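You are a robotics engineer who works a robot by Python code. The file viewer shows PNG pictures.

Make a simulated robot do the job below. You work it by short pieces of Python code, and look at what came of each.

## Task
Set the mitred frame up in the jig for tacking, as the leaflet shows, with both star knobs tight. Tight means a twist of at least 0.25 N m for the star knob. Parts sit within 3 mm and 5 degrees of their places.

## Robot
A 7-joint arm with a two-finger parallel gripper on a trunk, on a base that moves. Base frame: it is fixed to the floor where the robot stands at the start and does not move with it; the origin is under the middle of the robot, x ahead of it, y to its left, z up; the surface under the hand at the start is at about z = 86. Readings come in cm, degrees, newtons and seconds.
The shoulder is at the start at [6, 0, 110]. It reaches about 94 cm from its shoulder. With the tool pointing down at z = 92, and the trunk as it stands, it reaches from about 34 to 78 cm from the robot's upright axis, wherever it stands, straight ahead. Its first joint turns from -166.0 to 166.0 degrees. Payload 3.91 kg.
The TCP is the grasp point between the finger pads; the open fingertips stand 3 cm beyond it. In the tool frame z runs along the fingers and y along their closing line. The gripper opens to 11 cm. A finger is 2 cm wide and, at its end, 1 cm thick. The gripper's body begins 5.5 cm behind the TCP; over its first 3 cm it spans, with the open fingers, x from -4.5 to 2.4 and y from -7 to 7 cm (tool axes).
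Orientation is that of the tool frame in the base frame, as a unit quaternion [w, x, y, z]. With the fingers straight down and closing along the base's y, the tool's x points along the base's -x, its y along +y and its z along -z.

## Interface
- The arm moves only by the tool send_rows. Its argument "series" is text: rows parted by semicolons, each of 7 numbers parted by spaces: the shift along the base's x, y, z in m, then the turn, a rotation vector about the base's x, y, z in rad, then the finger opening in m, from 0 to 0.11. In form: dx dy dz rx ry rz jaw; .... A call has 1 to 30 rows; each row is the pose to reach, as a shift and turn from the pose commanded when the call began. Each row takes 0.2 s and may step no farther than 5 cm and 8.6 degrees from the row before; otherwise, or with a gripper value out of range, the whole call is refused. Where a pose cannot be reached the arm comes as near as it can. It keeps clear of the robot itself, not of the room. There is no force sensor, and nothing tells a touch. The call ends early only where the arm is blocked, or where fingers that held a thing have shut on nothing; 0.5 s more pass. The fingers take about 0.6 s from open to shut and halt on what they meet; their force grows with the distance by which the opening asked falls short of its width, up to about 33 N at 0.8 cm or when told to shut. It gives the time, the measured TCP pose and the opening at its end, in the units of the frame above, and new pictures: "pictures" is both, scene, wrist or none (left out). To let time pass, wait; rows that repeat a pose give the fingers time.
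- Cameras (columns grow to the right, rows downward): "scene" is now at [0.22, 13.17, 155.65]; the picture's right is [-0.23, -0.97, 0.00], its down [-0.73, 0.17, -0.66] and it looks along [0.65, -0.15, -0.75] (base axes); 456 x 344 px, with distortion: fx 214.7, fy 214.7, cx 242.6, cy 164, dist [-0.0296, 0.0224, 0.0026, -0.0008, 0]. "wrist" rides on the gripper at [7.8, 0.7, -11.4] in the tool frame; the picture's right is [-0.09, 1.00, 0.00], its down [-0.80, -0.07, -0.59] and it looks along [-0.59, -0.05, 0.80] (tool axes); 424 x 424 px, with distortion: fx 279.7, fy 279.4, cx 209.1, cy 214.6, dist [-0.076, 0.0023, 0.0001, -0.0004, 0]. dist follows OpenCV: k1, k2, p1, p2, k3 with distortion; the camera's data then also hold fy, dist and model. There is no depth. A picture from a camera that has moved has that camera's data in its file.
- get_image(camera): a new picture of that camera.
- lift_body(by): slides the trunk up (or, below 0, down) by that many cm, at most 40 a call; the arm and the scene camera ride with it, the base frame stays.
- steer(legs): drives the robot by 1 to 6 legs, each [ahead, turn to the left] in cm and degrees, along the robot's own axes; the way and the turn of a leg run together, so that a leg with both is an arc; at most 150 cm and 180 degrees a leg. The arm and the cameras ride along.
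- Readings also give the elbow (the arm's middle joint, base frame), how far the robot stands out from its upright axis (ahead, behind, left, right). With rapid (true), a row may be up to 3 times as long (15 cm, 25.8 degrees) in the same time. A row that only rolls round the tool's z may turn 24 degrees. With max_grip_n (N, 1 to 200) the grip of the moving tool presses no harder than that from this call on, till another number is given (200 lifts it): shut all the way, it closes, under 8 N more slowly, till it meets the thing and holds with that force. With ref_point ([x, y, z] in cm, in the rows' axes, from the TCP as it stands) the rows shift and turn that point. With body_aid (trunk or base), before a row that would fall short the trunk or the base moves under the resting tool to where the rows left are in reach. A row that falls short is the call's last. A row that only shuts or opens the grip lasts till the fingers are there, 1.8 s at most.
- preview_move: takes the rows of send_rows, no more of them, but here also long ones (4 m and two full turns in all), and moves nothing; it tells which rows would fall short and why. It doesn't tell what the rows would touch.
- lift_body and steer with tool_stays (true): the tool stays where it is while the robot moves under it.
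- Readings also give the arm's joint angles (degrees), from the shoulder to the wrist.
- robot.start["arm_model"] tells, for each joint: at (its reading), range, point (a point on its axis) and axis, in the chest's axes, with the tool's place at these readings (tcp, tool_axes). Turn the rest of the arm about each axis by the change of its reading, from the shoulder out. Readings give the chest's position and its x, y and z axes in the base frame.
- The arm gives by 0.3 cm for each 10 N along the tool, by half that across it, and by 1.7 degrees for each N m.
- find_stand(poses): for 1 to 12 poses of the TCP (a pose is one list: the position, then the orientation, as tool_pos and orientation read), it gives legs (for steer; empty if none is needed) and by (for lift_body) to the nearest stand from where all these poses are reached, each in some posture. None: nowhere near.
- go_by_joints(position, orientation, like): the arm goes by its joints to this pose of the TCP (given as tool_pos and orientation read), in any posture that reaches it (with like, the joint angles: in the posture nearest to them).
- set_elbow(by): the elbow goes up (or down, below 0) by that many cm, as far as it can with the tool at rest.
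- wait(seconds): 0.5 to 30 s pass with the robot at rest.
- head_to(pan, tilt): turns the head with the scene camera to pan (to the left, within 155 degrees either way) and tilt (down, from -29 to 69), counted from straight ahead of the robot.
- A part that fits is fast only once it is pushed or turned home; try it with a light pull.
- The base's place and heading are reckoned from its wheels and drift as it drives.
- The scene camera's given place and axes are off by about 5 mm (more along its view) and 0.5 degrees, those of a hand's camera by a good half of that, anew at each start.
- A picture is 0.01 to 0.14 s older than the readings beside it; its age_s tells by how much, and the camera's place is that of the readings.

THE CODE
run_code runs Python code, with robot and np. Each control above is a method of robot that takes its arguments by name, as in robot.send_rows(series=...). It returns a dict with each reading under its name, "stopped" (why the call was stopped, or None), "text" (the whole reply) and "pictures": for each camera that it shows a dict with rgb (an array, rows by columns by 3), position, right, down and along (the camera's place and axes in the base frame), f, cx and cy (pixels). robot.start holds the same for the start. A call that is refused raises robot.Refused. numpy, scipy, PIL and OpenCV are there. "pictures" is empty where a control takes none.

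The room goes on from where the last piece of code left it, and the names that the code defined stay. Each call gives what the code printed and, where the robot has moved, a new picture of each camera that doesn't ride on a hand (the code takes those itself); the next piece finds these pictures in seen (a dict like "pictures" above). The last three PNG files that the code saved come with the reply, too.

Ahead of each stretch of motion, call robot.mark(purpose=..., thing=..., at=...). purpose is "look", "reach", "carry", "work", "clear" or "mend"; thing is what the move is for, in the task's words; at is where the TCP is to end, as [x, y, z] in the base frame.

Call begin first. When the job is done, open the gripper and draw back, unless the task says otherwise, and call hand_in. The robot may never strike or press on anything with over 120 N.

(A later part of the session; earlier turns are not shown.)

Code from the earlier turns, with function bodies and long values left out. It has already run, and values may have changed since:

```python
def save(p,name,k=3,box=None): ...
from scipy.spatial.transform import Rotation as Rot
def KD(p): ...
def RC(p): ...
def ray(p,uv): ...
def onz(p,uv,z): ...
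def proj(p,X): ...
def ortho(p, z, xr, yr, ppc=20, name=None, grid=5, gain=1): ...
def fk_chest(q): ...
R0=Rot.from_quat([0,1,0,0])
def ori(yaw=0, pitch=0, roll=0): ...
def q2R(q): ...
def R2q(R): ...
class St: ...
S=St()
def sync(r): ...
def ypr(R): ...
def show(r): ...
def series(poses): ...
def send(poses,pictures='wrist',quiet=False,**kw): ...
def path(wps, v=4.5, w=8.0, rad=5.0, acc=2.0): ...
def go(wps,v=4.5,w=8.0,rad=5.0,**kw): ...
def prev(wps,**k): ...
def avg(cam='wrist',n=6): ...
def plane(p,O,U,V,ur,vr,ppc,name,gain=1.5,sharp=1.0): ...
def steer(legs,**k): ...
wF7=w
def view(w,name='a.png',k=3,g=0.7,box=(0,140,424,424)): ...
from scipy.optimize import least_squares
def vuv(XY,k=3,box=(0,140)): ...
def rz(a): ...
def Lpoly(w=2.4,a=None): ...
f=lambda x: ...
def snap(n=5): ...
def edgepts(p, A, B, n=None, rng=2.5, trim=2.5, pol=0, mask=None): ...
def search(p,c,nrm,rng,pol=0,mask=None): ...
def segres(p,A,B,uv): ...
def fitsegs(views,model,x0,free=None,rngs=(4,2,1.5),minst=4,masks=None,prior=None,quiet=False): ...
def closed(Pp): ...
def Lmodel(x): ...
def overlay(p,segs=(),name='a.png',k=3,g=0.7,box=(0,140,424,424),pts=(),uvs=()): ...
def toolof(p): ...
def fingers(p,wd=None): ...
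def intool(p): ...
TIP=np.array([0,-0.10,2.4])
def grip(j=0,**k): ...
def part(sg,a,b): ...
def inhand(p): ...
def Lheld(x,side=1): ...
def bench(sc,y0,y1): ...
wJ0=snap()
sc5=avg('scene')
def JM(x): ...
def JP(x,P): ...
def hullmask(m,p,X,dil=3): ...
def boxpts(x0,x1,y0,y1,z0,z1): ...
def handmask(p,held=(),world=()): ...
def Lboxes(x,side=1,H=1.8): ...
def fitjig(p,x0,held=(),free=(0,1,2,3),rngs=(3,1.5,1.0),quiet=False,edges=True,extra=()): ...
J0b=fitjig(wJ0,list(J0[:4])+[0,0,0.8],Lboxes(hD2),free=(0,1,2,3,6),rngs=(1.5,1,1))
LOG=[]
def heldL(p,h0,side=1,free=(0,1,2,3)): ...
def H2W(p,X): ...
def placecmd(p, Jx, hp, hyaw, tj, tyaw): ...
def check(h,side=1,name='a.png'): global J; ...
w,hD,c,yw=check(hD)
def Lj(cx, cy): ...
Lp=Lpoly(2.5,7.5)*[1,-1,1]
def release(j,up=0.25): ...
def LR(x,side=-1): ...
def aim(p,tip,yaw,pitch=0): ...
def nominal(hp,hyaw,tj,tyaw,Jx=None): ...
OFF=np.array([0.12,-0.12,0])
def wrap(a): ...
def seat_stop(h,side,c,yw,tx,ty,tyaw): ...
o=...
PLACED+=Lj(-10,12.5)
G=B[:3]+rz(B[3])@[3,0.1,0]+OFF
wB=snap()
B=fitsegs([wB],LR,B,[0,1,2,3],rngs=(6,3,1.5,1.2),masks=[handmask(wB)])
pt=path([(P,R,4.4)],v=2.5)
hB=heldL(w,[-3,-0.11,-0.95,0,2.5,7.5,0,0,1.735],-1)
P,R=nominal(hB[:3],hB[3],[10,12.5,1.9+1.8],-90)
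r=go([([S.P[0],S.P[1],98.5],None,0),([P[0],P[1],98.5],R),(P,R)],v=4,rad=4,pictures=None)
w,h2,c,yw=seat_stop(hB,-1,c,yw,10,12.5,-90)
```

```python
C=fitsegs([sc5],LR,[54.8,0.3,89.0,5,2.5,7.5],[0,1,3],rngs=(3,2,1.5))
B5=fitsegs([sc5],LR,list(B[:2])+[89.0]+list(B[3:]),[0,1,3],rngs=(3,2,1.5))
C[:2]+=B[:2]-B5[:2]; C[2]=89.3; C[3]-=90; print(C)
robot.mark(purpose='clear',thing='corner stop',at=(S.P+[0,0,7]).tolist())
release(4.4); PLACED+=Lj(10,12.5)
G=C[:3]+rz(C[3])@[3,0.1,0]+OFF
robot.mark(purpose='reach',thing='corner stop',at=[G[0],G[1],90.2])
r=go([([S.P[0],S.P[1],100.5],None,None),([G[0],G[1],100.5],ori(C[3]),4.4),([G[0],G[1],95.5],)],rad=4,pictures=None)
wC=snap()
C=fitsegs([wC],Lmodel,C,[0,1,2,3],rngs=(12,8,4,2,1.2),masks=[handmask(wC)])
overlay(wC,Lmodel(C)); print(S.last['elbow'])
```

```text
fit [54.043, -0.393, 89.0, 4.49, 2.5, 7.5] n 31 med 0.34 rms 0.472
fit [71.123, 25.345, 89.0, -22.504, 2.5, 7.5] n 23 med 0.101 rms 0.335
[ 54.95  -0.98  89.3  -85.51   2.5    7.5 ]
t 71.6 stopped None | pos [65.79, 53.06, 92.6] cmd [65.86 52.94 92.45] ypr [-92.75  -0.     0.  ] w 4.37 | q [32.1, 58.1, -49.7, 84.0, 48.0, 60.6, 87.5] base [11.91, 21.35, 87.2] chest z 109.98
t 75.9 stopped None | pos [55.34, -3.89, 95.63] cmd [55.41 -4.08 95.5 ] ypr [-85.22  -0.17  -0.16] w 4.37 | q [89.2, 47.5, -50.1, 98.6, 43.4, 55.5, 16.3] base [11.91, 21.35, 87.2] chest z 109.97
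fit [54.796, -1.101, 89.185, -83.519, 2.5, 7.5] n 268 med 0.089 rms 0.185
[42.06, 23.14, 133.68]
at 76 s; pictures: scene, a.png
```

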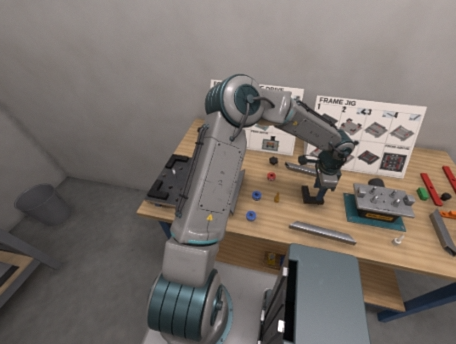

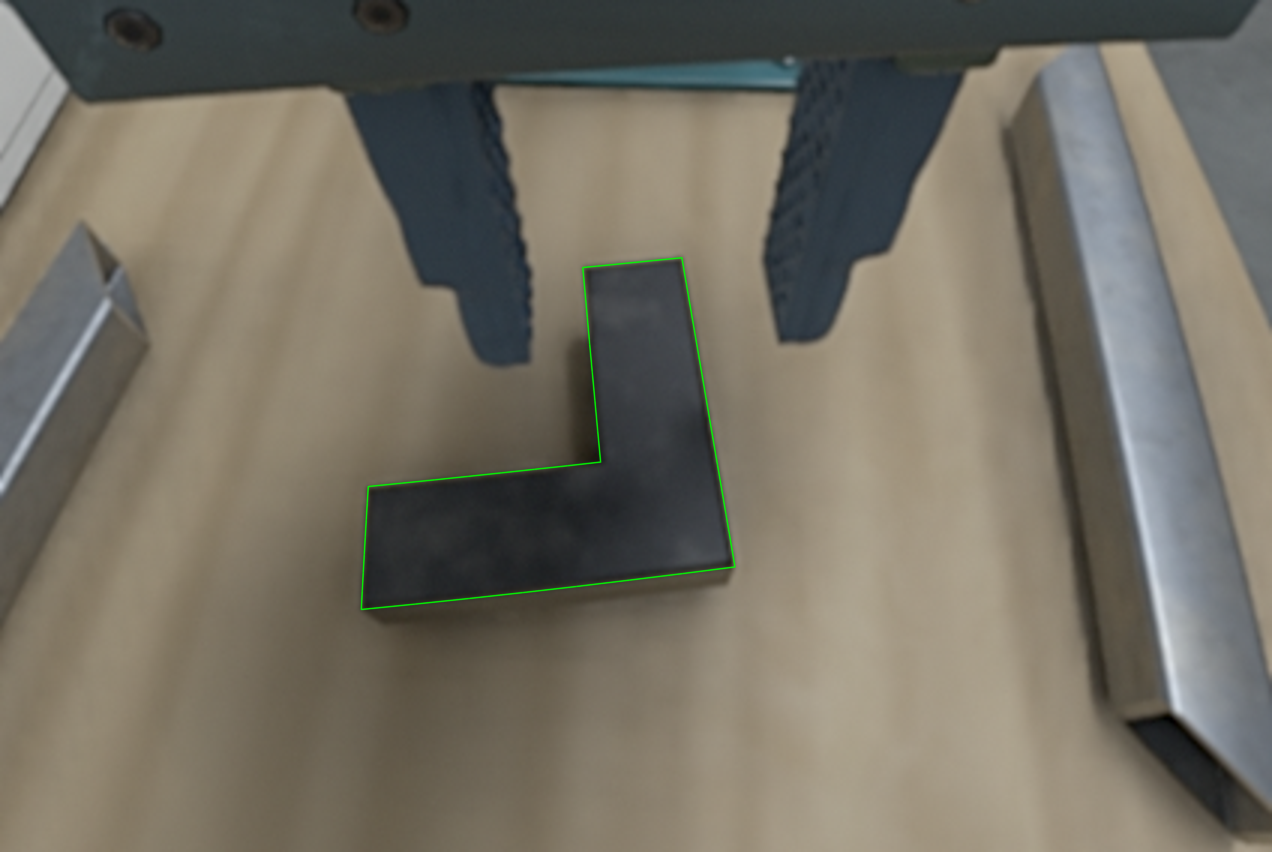

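```python
JT=np.array([55.35,44.08,89.72,-2.2,0,0,0.775]); CE=np.array([0.05,-0.26,0])
def Jat(yaw): x=JT.copy(); x[:3]+=rz(yaw)@CE; return x
P,R=aim(wC,C[:3]+rz(C[3])@[3.0,0,-1.45],C[3]-0.1)
robot.mark(purpose='reach',thing='corner stop',at=P.tolist())
pt=path([(P,R,4.4)],v=2.5); r=send(pt+[(P,R,0)],pictures=None)
w=snap(); hC=heldL(w,[-3,-0.11,-0.95,0,2.5,7.5,0,0,1.735],1)
assert 2.3<r['width']<2.6 and abs(hC[3])<1
J=Jat(-2); P,R=nominal(hC[:3],hC[3]+0.1,[-10,-12.5,1.9+1.8],0,J); print(P)
robot.mark(purpose='carry',thing='corner stop',at=(P-[0,0,1.8]).tolist())
r=go([([S.P[0],S.P[1],99],None,0),([P[0],P[1],99],R),(P,R)],v=4,rad=4,pictures=None)
w,h2,c,yw=check(hC,1)
```

```text
t 78.1 stopped None | pos [55.41, -4.26, 90.29] cmd [55.42 -4.34 90.1 ] ypr [-83.35   0.08  -0.09] w 2.46 | q [92.2, 52.0, -45.5, 99.0, 46.9, 50.1, 12.0] base [11.91, 21.35, 87.2] chest z 109.97
fit [-3.099, -0.096, -0.839, -0.118, 2.5, 7.5, 0.0, 0.0, 1.735] n 316 med 0.165 rms 0.295
[48.14 31.57 94.26]
t 81.6 stopped None | pos [47.96, 31.64, 94.46] cmd [48.14 31.57 94.26] ypr [-2.06 -0.23  0.11] w 2.46 | q [50.8, 23.3, -33.5, 132.9, 26.0, 30.2, -15.5] base [11.91, 21.35, 87.2] chest z 109.97
fit [-3.121, -0.091, -0.799, -0.313, 2.5, 7.5, 0.0, 0.0, 1.735] n 366 med 0.162 rms 0.291
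jig [55.482, 43.957, 89.843, -2.069, 0.0, 0.0, 0.775] holes 5 n 140 med 0.185
jig [55.471, 43.95, 89.85, -2.05, 0.227, 0.053, 0.768] holes 5 n 140 med 0.15
stop in jig [-10.23, -12.608, 3.893] yaw -0.18 | free tilt [-10.239, -12.594, 3.857] tool ypr [-1.94 -0.3   0.06]
at 82 s; pictures: scene, a.png
```

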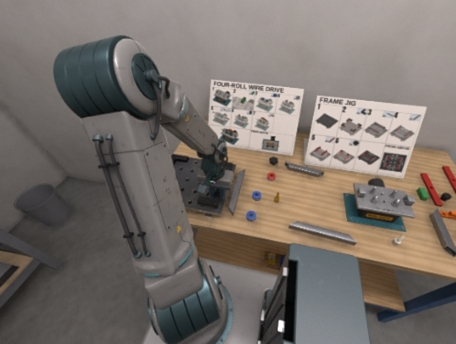

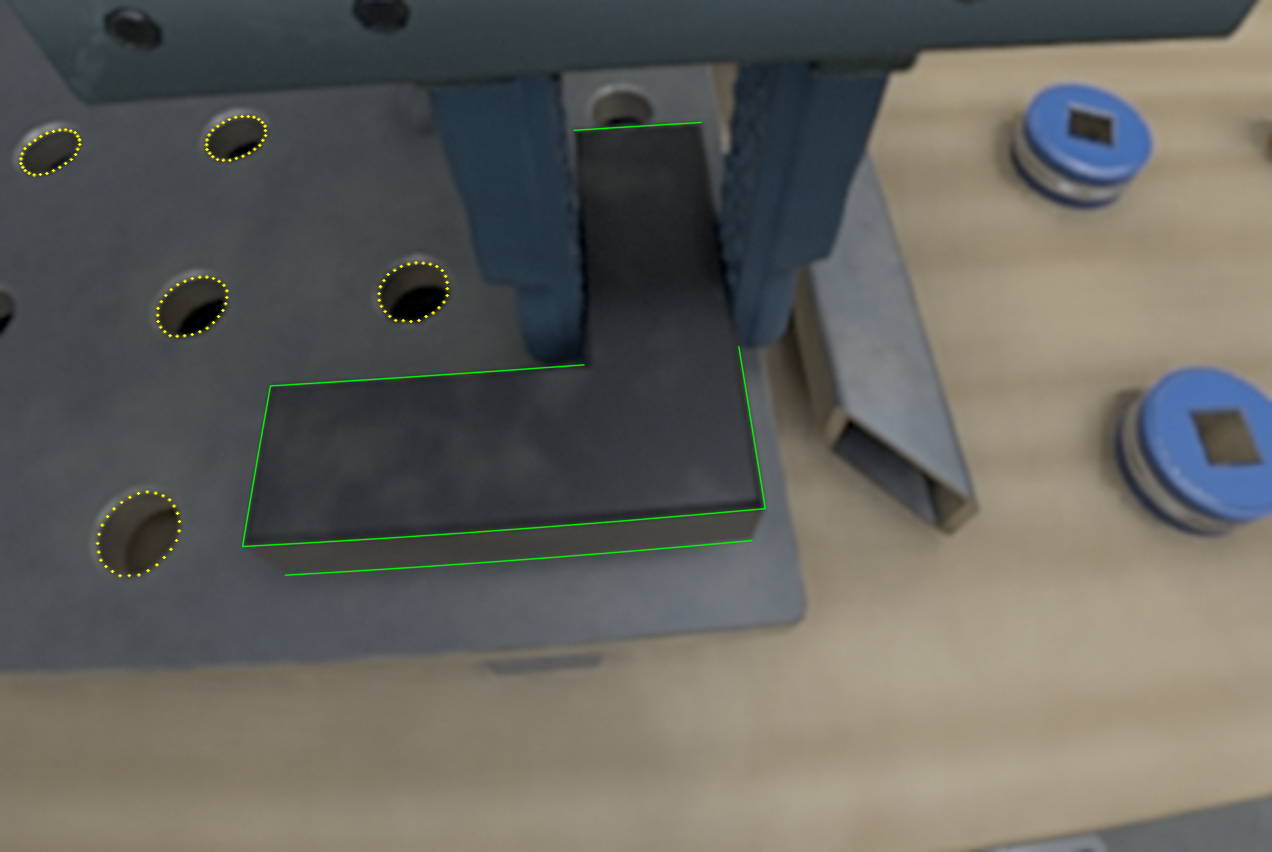

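```python
wC1=w
w,h2,c,yw=seat_stop(hC,1,c,yw,-10,-12.5,0); wC3=w
```

```text
t 82.4 stopped None | pos [48.21, 31.83, 93.66] cmd [48.35 31.67 93.62] ypr [-1.95 -0.11 -0.  ] w 2.46 | q [51.6, 24.4, -32.5, 132.7, 27.0, 29.2, -16.3] base [11.91, 21.35, 87.2] chest z 109.97
fit [-3.12, -0.092, -0.803, -0.302, 2.5, 7.5, 0.0, 0.0, 1.735] n 374 med 0.097 rms 0.224
jig [55.519, 43.986, 89.703, -2.044, 0.0, 0.0, 0.775] holes 5 n 126 med 0.122
jig [55.51, 43.979, 89.71, -2.045, 0.054, -0.048, 0.773] holes 5 n 126 med 0.143
stop in jig [-9.992, -12.539, 3.195] yaw -0.10 | free tilt [-9.987, -12.535, 3.168] tool ypr [-1.85 -0.12 -0.03]
t 83.9 stopped None | pos [48.01, 31.91, 92.51] cmd [48.34 31.7  92.12] ypr [-2.06 -0.34 -0.12] w 2.46 | q [53.2, 26.3, -30.6, 132.7, 29.0, 27.6, -17.8] base [11.91, 21.35, 87.2] chest z 109.99
fit [-3.112, -0.089, -0.81, -0.284, 2.5, 7.5, 0.0, 0.0, 1.735] n 383 med 0.168 rms 0.232
jig [55.526, 43.991, 89.797, -2.07, 0.0, 0.0, 0.775] holes 3 n 84 med 0.208
jig [55.527, 44.011, 89.752, -1.957, 0.214, -0.008, 0.785] holes 3 n 84 med 0.147
stop in jig [-10.003, -12.451, 1.91] yaw -0.14 | free tilt [-10.036, -12.451, 1.915] tool ypr [-1.93 -0.32 -0.12]
at 84 s; pictures: scene, a.png
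```

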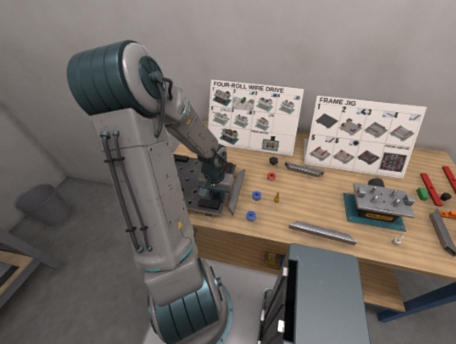

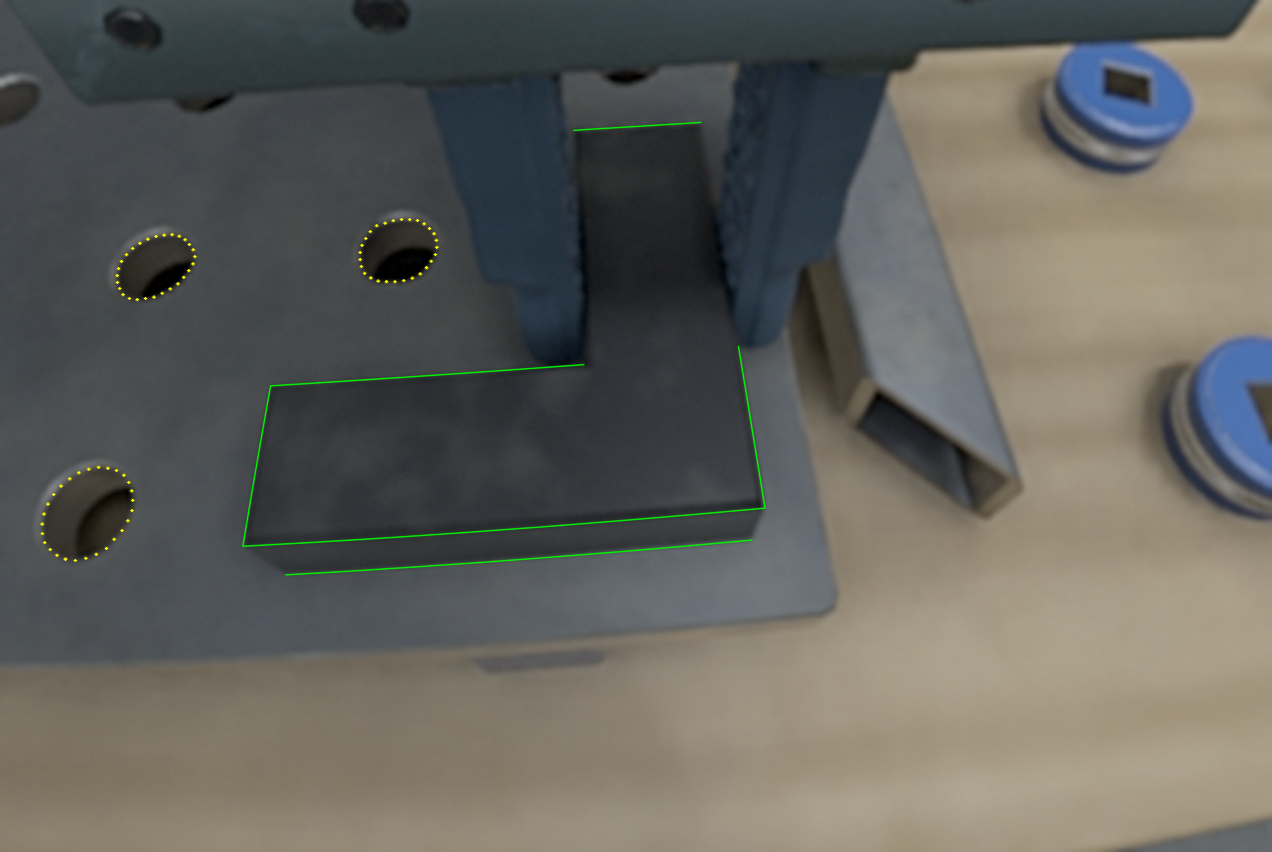

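```python
def injig(p,Jx):
    q=dict(p); M=JM(Jx); q['position']=(np.array(p['position'])-Jx[:3])@M; Rc=M.T@RC(p); q['right'],q['down'],q['along']=Rc[:,0],Rc[:,1],Rc[:,2]; return q
def onplane(p,uv,ax,val):
    d=ray(p,uv); o=np.array(p['position'],float); return o+d*((val-o[ax])/d[:,ax])[:,None]
q=inhand(wF7)
print(onplane(q,vuv([(455,367),(410,368),(395,352),(368,297),(333,291),(295,220),(227,102)]),0,-1.0)-[0,7.15/2-0.1,0])
print(onplane(q,vuv([(853,337),(895,335),(908,320),(935,256),(974,245),(1000,195),(1076,68)]),0,-1.0)+[0,7.15/2+0.1,0])
def Tpoly(Lo,W): return np.array([[-Lo/2,-W/2,0],[Lo/2,-W/2,0],[Lo/2-W,W/2,0],[-Lo/2+W,W/2,0]])
Jof={id(a):b for a,b,c_ in LOG}
vs=[injig(wJ0,J0b),injig(LOG[0][0],LOG[0][1]),injig(wC1,Jof[id(wC1)]),injig(wC3,Jof[id(wC3)])]
ob=[(0,1,(674,809)),(0,2,(600,740)),(0,3,(50,771)),(1,2,(661,772)),(2,3,(838,407)),(2,0,(975,508)),(3,3,(868,377)),(3,0,(1022,485))]
f=lambda x:np.concatenate([proj(vs[v],Tpoly(x[4],x[5])[k]@rz(x[3]).T+x[:3])-vuv([uv])[0] for v,k,uv in ob])
o=least_squares(f,[0,-18,-1.3,0,22.4,2.5]); print(o.x,o.fun); T1j=o.x
print(onplane(vs[3],vuv([(988,517)]),1,(Tpoly(o.x[4],o.x[5])[0]@rz(o.x[3]).T+o.x[:3])[1]))
```

```text
[[-1.    0.03 -2.28]
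 [-1.    0.81 -2.2 ]
 [-1.    0.92 -1.55]
 [-1.    0.9   0.31]
 [-1.    1.36  0.55]
 [-1.    1.33  2.39]
 [-1.    1.35  4.68]]
[[-1.   -0.07 -2.35]
 [-1.   -0.89 -2.42]
 [-1.   -0.99 -1.87]
 [-1.   -0.87  0.26]
 [-1.   -1.45  0.5 ]
 [-1.   -1.41  1.81]
 [-1.   -1.5   4.36]]
[  0.57 -17.79  -0.94   0.02  22.16   2.31] [-1.26 -1.56  1.18  1.    0.    0.9   0.05  0.31 -0.69 -0.72  0.    1.1  -0.36 -0.86  0.47  0.4 ]
[[-10.59 -18.95  -2.77]]
at 84 s; pictures: none, as the robot has not moved
```

```python
robot.mark(purpose='clear',thing='corner stop',at=(S.P+[0,0,4]).tolist())
release(3.5); PLACED+=Lj(-10,-12.5)
G=JP(J,[T1j[0]-2.0,T1j[1]-0.2+0.1,0])+OFF
robot.mark(purpose='reach',thing='long frame tube',at=[G[0],G[1],90])
r=go([([S.P[0],S.P[1],97.5],None,None),([G[0],G[1],97.5],ori(-2.2),3.5)],v=3,rad=2,pictures=None)
wT=snap(); J=fitjig(wT,J)
def Tmodel(x): return closed(Tpoly(x[4],x[5])@rz(x[3]).T+x[:3])
T1=np.r_[JP(J,T1j[:3]),J[3]+T1j[3],22.3,2.45]
overlay(wT,Tmodel(T1)+closed(JP(J,[[-12.5,-15,0],[12.5,-15,0],[12.5,15,0],[-12.5,15,0]]))[:1],uvs=fitjig.uv)
```

```text
t 84.6 stopped None | pos [48.01, 31.91, 92.5] cmd [48.34 31.7  92.37] ypr [-2.06 -0.34 -0.12] w 3.47 | q [53.1, 26.3, -30.7, 132.8, 29.0, 27.5, -17.8] base [11.91, 21.35, 87.2] chest z 109.97
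t 86.2 stopped None | pos [53.36, 25.9, 97.49] cmd [53.57 26.04 97.5 ] ypr [-1.83 -0.46 -0.01] w 3.47 | q [58.4, 25.3, -36.3, 122.3, 23.2, 39.6, -20.9] base [11.91, 21.35, 87.2] chest z 109.97
jig [55.472, 43.942, 89.683, -2.094, 0.0, 0.0, 0.775] holes 6 n 140 med 0.182
at 86 s; pictures: scene, a.png
```

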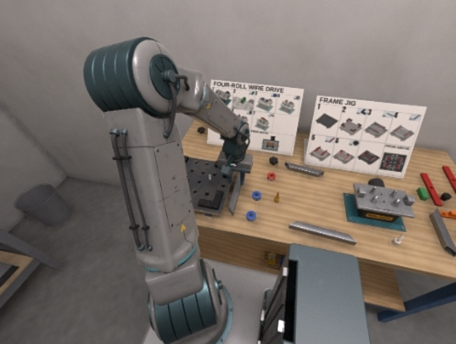

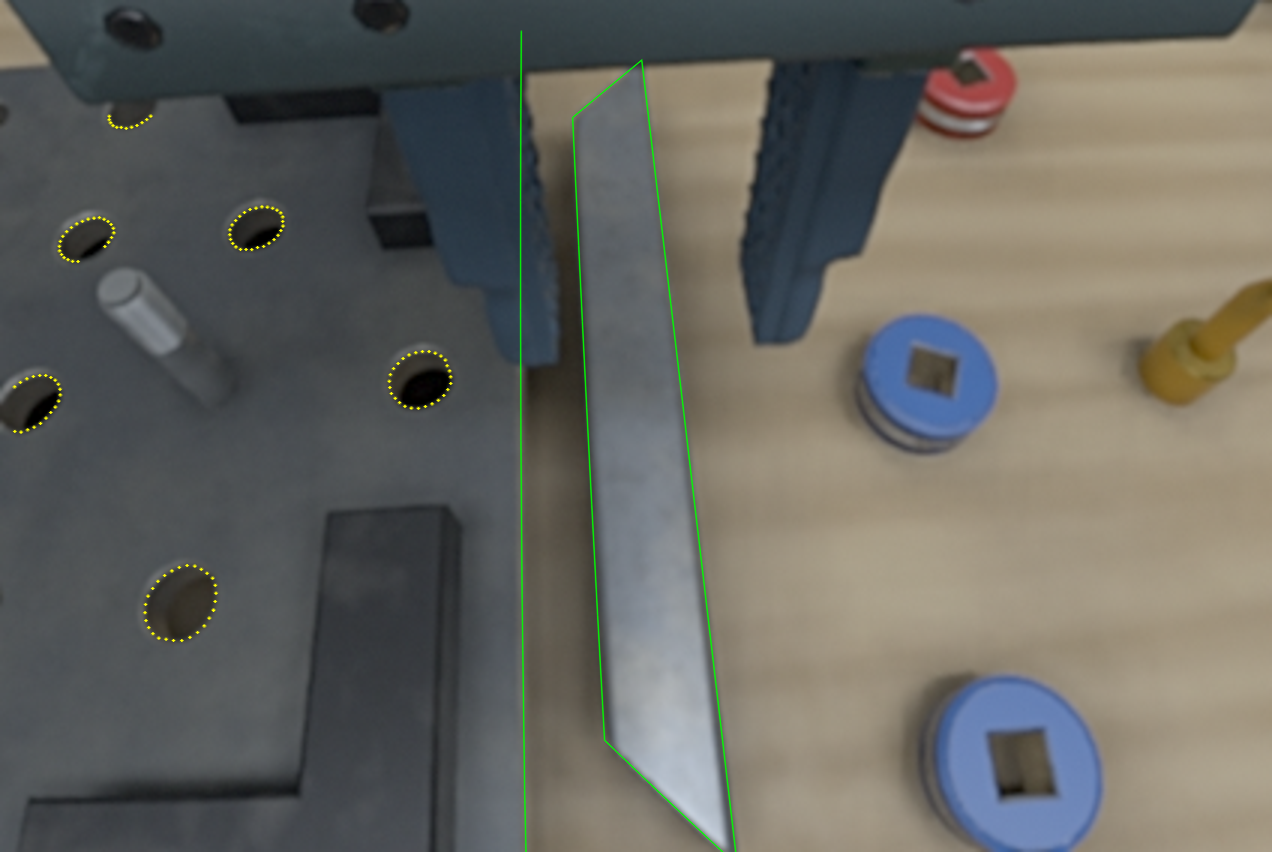

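```python
vT=injig(wT,J); x0=np.r_[T1j[:4],22.3,2.45]
def noinner(x): m=Tmodel(x); return [m[1],m[3]]
xa=fitsegs([vT],Tmodel,x0,[0,1,3,4,5],masks=[handmask(wT)],rngs=(2,1.5,1.2)); uvs=np.concatenate([o_[2] for o_ in fitsegs.obs])
overlay(vT,Tmodel(xa),'a.png',8,box=(160,330,270,424),uvs=uvs)
overlay(vT,Tmodel(xa),'b.png',8,box=(160,150,270,244),uvs=uvs)
ms=[handmask(wT),handmask(wJ0,Lboxes(hD)),handmask(LOG[0][0],Lboxes(hD))]
xb=fitsegs([vT,vs[0],vs[1]],Tmodel,xa,[0,1,2,3,4,5],masks=ms,rngs=(2,1.5,1.2))
overlay(vs[0],Tmodel(xb),'c.png',6,box=(0,350,250,424),uvs=np.concatenate([o_[2] for o_ in fitsegs.obs if o_[0]==1]))
# placed stop check
fitsegs([vT],lambda x:Lmodel(x)[1:5],[-10,-12.5,1.9,0,2.5,7.5],[0,1,3],rngs=(2,1.5))
```

```text
fit [-6.607, -17.879, -0.944, -0.211, 7.866, 2.318] n 41 med 0.053 rms 0.131
fit [-6.561, -17.906, -0.85, 0.002, 7.998, 2.28] n 195 med 0.086 rms 0.183
fit [-9.991, -12.448, 1.9, 0.036, 2.5, 7.5] n 113 med 0.077 rms 0.191
at 86 s; pictures: a.png, b.png, c.png
```

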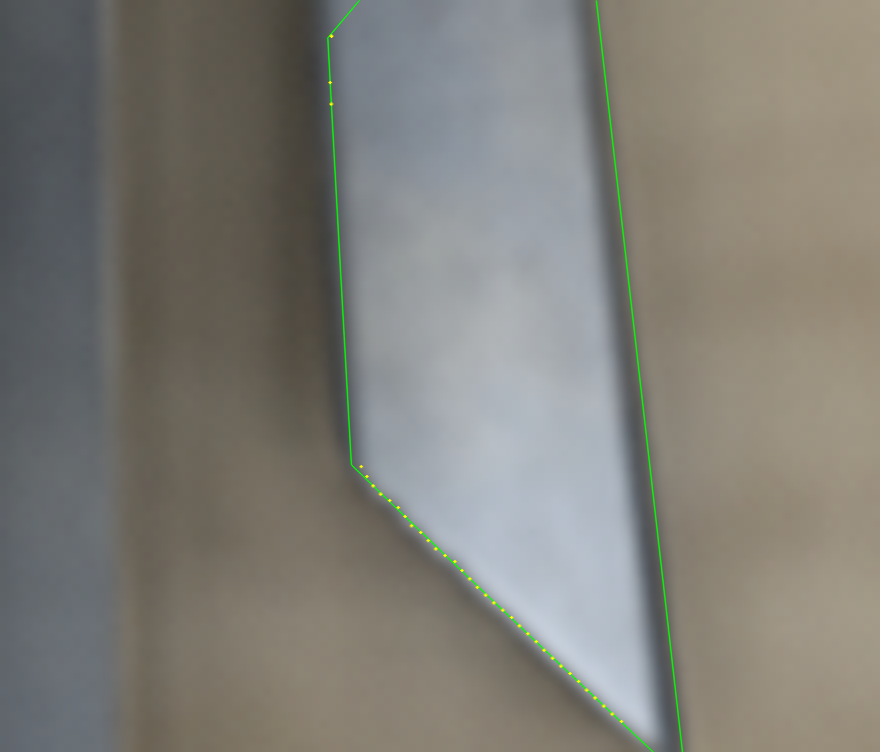

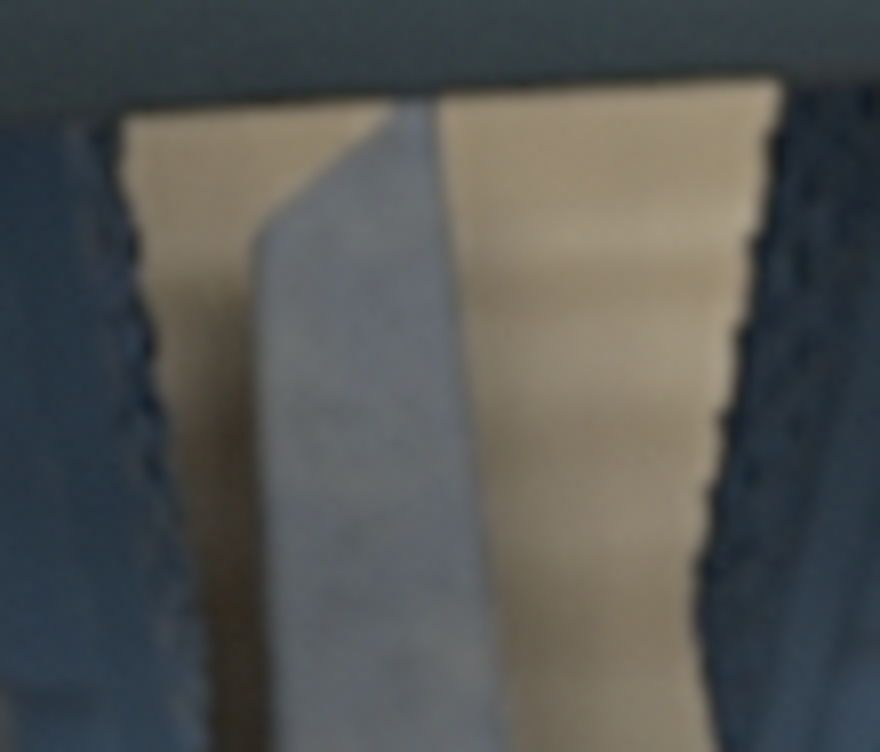

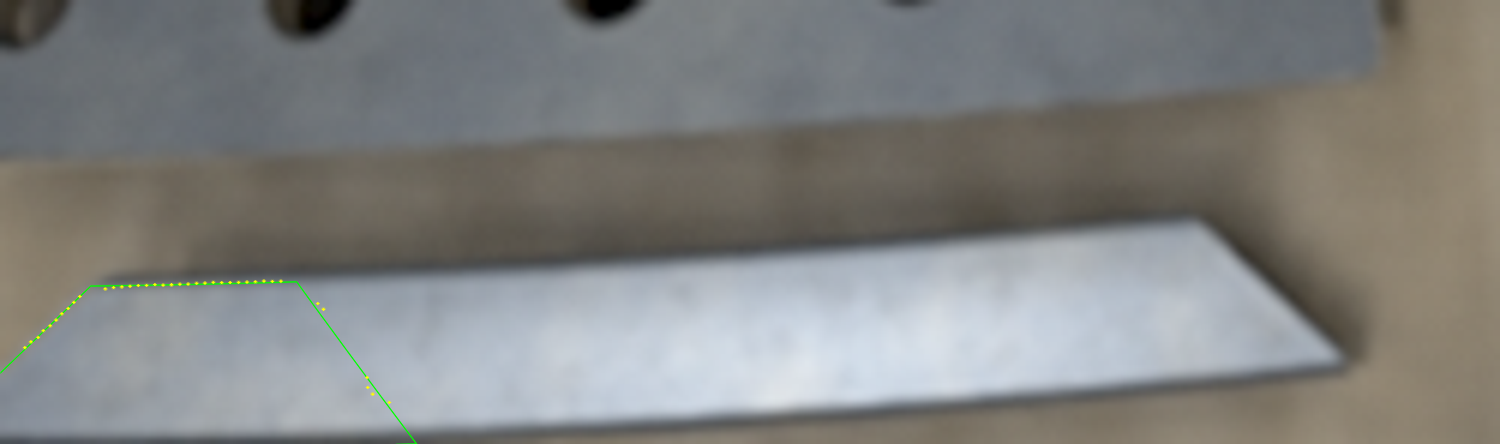

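```python
_vv,_uu=np.mgrid[0:424,0:424]; BODY=(_vv>271-(_uu-13)*22/380-3.5).astype(np.uint8)
def handmask(p,held=(),world=()):
    m=BODY.copy(); q=inhand(p); h=p['width']/2
    for sg in(1,-1):
        hullmask(m,q,boxpts(-1.05,1.05,sg*h-.1,sg*(h+1.0)-.1,-2.45,1),2); hullmask(m,q,boxpts(-1.05,1.05,sg*h-.1,sg*(h+1.5)-.1,0.3,5.5),2)
    for X in held: hullmask(m,q,X)
    for X in world: hullmask(m,p,X)
    return m
def chroma(p):
    q=dict(p); c=p['f32'][...,2]-1.1*p['f32'][...,0]; q['f32']=np.dstack([c,c,c]); return q
xa=fitsegs([chroma(vT)],Tmodel,x0,[0,1,3,4,5],masks=[handmask(wT)],rngs=(2.5,2,2),minst=3); uvs=np.concatenate([o_[2] for o_ in fitsegs.obs])
overlay(vT,Tmodel(xa),'a.png',4,box=(140,140,290,424),uvs=uvs)
ms=[handmask(wT),handmask(wJ0,Lboxes(hD)),handmask(LOG[0][0],Lboxes(hD))]
xb=fitsegs([chroma(v) for v in(vT,vs[0],vs[1])],Tmodel,xa,[0,1,2,3,4,5],masks=ms,rngs=(2.5,2,2),minst=3)
fitsegs([vT,vs[0],vs[1],vs[2],vs[3]],noinner,xb,[0,2,4],masks=ms+[handmask(wC1,Lboxes(hC)),handmask(wC3,Lboxes(hC))],rngs=(2,1.5))
uv,st=edgepts(chroma(vT),np.array([-9,-15,0.05]),np.array([-1,-15,0.05]),rng=3); print('plate edge',np.median(onz(vT,uv,0.05)[:,1]))
```

```text
fit [0.555, -17.802, -0.944, 0.026, 22.352, 2.449] n 353 med 0.185 rms 0.322
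fit [0.598, -17.794, -1.034, 0.112, 22.474, 2.466] n 735 med 0.197 rms 0.301
fit [0.571, -17.794, -0.993, 0.112, 22.282, 2.466] n 185 med 0.161 rms 0.308
plate edge -14.946636493917438
at 86 s; pictures: a.png
```

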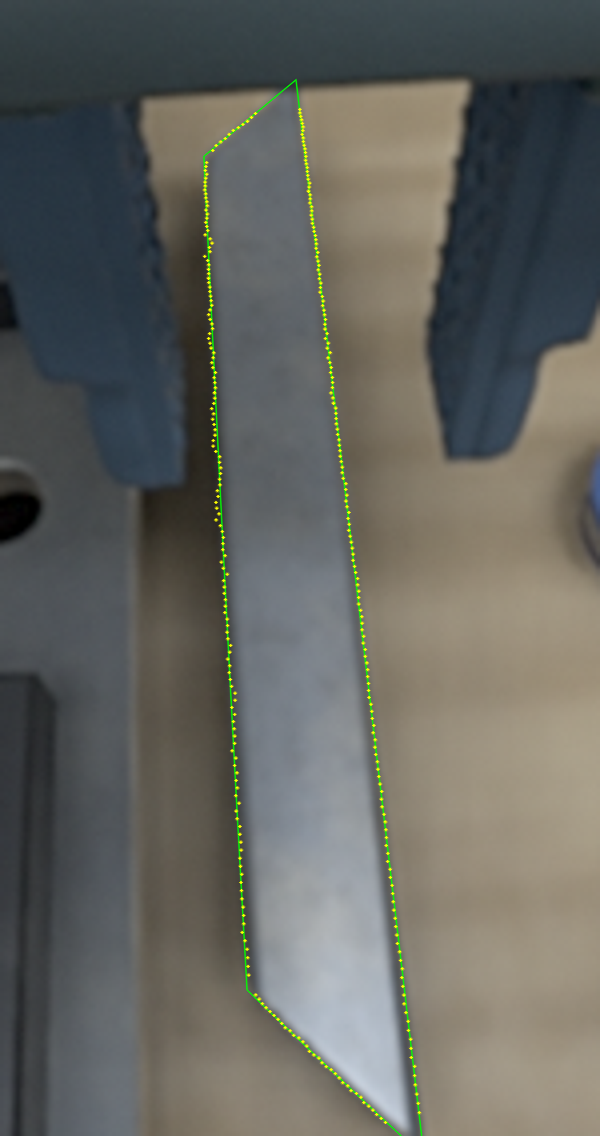

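```python
P,R=aim(wT,JP(J,[0.57-2.0,-17.88,-1.0-1.5]),J[3]+0.05-0.3)
robot.mark(purpose='reach',thing='long frame tube',at=P.tolist())
r=go([(P+[0,0,4],R,3.1),(P,R,3.1)],v=2.0,rad=1,pictures=None)
wT2=snap(); J=fitjig(wT2,J)
print('tip in jig',(H2W(wT2,R0.apply(TIP))-J[:3])@JM(J))
def Theld(x):
    M=Rot.from_euler('ZY',[x[3],x[6]],degrees=True).as_matrix(); return closed(Tpoly(x[4],x[5])@M.T+x[:3])
hT=fitsegs([chroma(inhand(wT2))],Theld,[2,-0.05,-0.9,0,22.35,2.47,0],[0,1,3,5],masks=[handmask(wT2)],rngs=(4,2,2),minst=3)
overlay(inhand(wT2),Theld(hT),uvs=fitjig.uv)
```

```text
t 87.8 stopped None | pos [53.52, 26.38, 89.61] cmd [53.57 26.24 89.58] ypr [-1.83 -0.34 -0.12] w 3.18 | q [65.5, 34.5, -27.5, 123.9, 32.4, 29.0, -28.3] base [11.91, 21.35, 87.2] chest z 109.97
jig [54.929, 44.004, 89.782, 0.202, 0.0, 0.0, 0.775] holes 1 n 28 med 0.134
tip in jig [ -1.6  -17.66  -2.61]
fit [1.987, -0.151, -0.9, -0.057, 22.35, 2.423, 0.0] n 242 med 0.194 rms 0.423
at 88 s; pictures: scene, a.png
```

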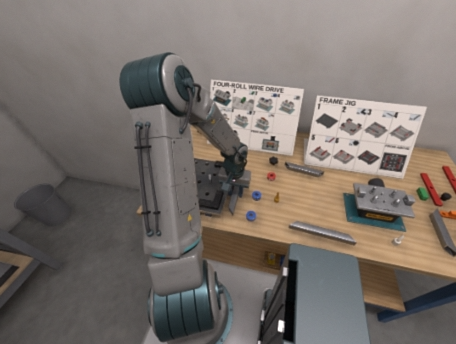

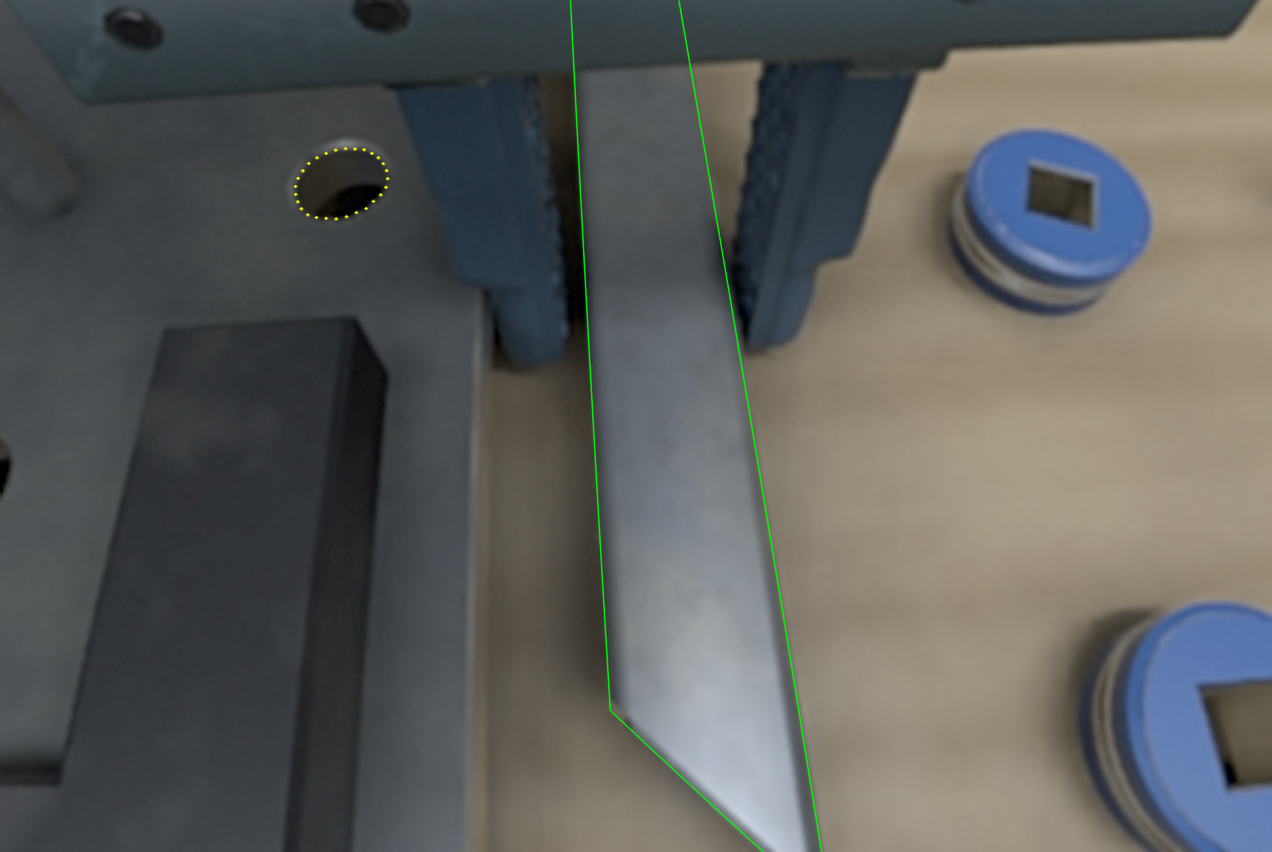

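```python
r=grip(0); wT3=snap()
def heldT(p,h0,free=(0,1,3,5)):
    q=inhand(p); m=[handmask(p)]
    h=fitsegs([chroma(q)],Theld,h0,list(free),masks=m,rngs=(3,2,2),minst=3)
    return fitsegs([q],lambda x:[Theld(x)[1],Theld(x)[3]],h,[0],masks=m,rngs=(2.5,1.5),minst=4)
hT=heldT(wT3,hT); assert 2.3<r['width']<2.6
J=Jat(88); P,R=nominal(hT[:3],hT[3],[7.35,0,5.2],90,J); print(P)
robot.mark(purpose='carry',thing='long frame tube',at=(P-[0,0,2.6]).tolist())
r=go([(S.P+[0,0,4],None,0),([S.P[0],S.P[1],100.3],None,0),([P[0],P[1],100.3],R),(P,R)],v=3.5,rad=2.5,pictures=None)
wT4=snap()
def Tbox(h): Pp=Tpoly(h[4]+0.1,2.55); return [np.r_[Pp,Pp-[0,0,2.5]]@rz(h[3]).T+h[:3]]
J=fitjig(wT4,J,Tbox(hT)); print((H2W(wT4,hT[:3])-J[:3])@JM(J), ypr(toolof(wT4)[1])[0]+hT[3]-J[3])
def stopsegs(z=1.9):
    out=[]
    for cx in(-10,10):
        for cy in(-12.5,12.5): out+=closed(Lpoly(2.5,7.5)*[-np.sign(cx),-np.sign(cy),1]+[cx,cy,z])
    return out
def vis(p,segs):
    return [s_ for s_ in segs if all(((e-p['position'])@p['along'])/np.linalg.norm(e-p['position'])>0.55 for e in s_[:2])]
overlay(wT4,[(H2W(wT4,a),H2W(wT4,b)) for a,b in Theld(hT)]+vis(wT4,[(JP(J,a),JP(J,b)) for a,b in stopsegs()]),uvs=fitjig.uv)
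view(wT4,'b.png')
```

```text
t 88.4 stopped None | pos [53.39, 26.38, 89.75] cmd [53.57 26.24 89.58] ypr [-1.83 -0.34 -0.12] w 2.42 | q [65.4, 34.5, -27.5, 123.9, 32.4, 29.0, -28.3] base [11.91, 21.35, 87.2] chest z 109.97
fit [2.008, -0.085, -0.9, -0.19, 22.35, 2.404, 0.0] n 187 med 0.165 rms 0.268
fit [2.112, -0.085, -0.9, -0.19, 22.35, 2.404, 0.0] n 44 med 0.116 rms 0.381
[62.92 41.61 95.82]
t 92.5 stopped None | pos [62.96, 41.7, 95.91] cmd [62.92 41.61 95.82] ypr [88.22 -0.32 -0.01] w 2.47 | q [61.4, 36.2, -13.5, 99.9, 10.8, 45.2, -80.5] base [11.91, 21.35, 87.2] chest z 110.02
jig [55.522, 44.144, 89.728, -2.173, 0.0, 0.0, 0.775] holes 9 n 191 med 0.206
[ 7.45 -0.04  5.23] 90.05212348363263
at 92 s; pictures: scene, a.png, b.png
```

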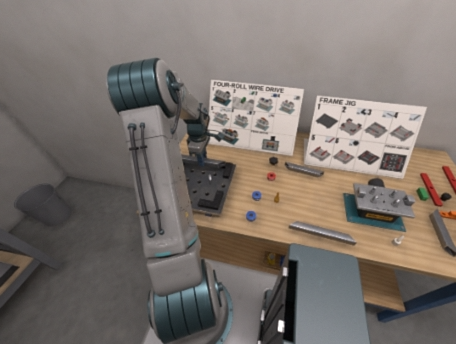

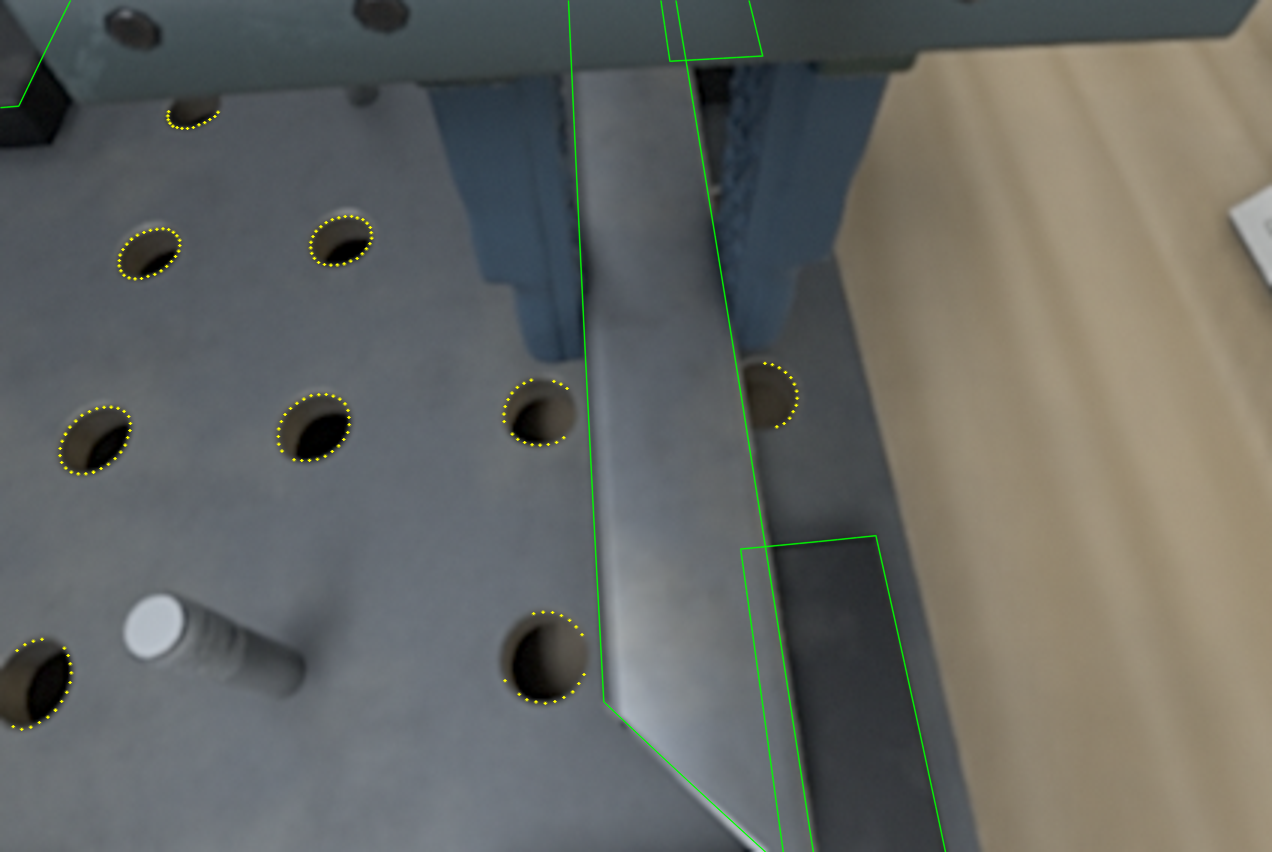

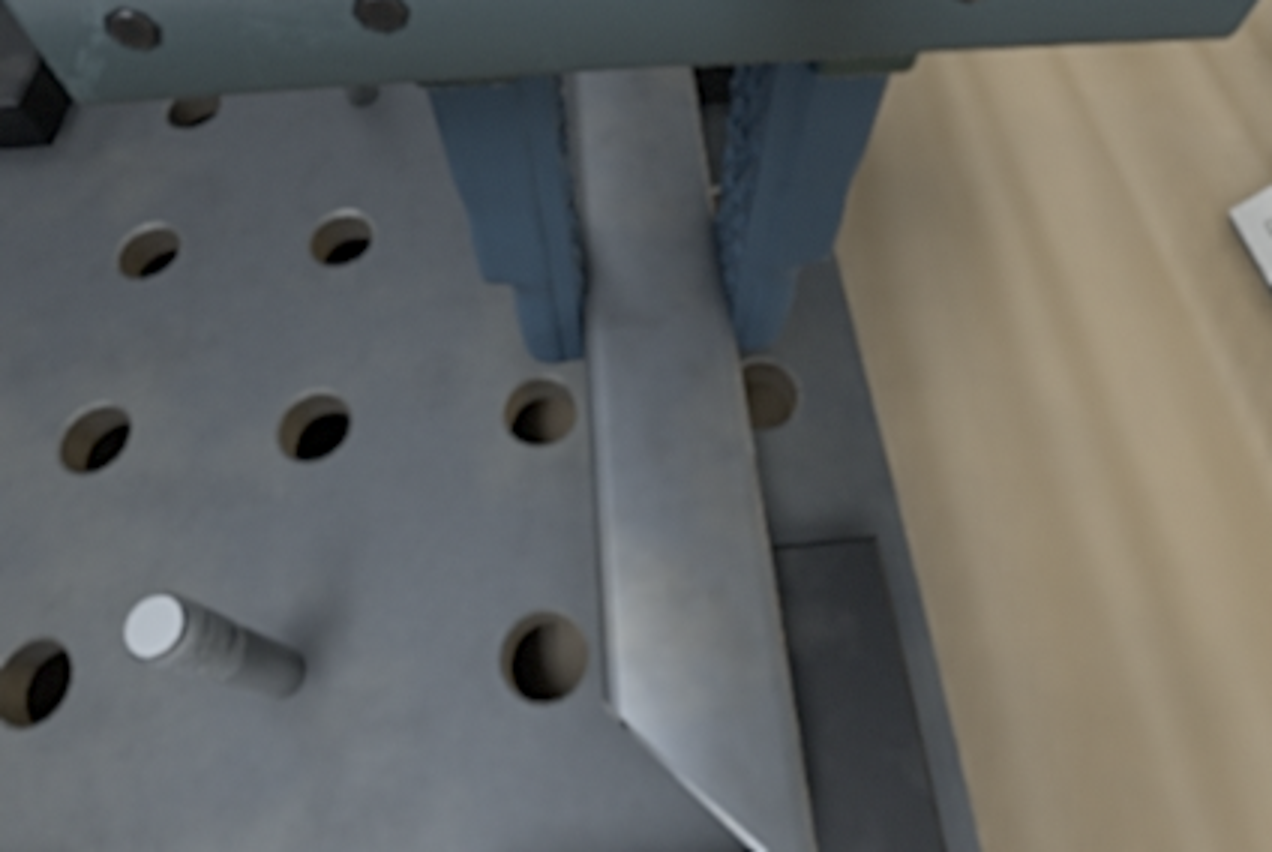

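```python
hT[0]=2.02
def checkT(h,name='a.png'):
    global J
    w=snap(); J=fitjig(w,J,Tbox(h)); c=(H2W(w,h[:3])-J[:3])@JM(J); yw=wrap(ypr(toolof(w)[1])[0]+h[3]-J[3])
    print('tube in jig',c.round(3).tolist(),'yaw %.2f'%yw,'tool ypr',ypr(toolof(w)[1]))
    overlay(w,[(H2W(w,a),H2W(w,b)) for a,b in Theld(h)],name,uvs=fitjig.uv); return w,c,yw
r=go([(S.P+JM(J)@[-0.13,0.12,-0.6],None,0)],v=1,pictures=None)
w,c,yw=checkT(hT,'b.png')
if abs(c[1])<0.1 and 7.2<c[0]<7.43:
    P=S.P+JM(J)@[0,-c[1],0]
    send([(P+[0,0,-d],S.R,0) for d in(0.1,0.3,0.6,0.9)],pictures=None)
    w,c,yw=checkT(hT)
```

```text
t 93.3 stopped None | pos [62.61, 41.9, 95.33] cmd [62.79 41.74 95.22] ypr [88.22 -0.32 -0.01] w 2.47 | q [61.2, 36.6, -13.3, 100.4, 11.0, 44.2, -80.4] base [11.91, 21.35, 87.2] chest z 110.02
jig [55.577, 44.176, 89.623, -2.148, 0.0, 0.0, 0.775] holes 9 n 174 med 0.203
tube in jig [7.219, 0.022, 4.602] yaw 90.03 tool ypr [88.08 -0.32 -0.04]
t 94.3 stopped None | pos [62.63, 41.85, 94.44] cmd [62.79 41.71 94.32] ypr [88.06 -0.32 -0.01] w 2.47 | q [61.4, 37.5, -13.1, 100.5, 11.2, 43.3, -80.6] base [11.91, 21.35, 87.2] chest z 110.02
jig [55.731, 44.1, 89.705, -2.209, 0.0, 0.0, 0.775] holes 8 n 162 med 0.205
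tube in jig [7.283, 0.041, 3.776] yaw 90.03 tool ypr [88.02 -0.35 -0.08]
at 94 s; pictures: scene, b.png, a.png
```

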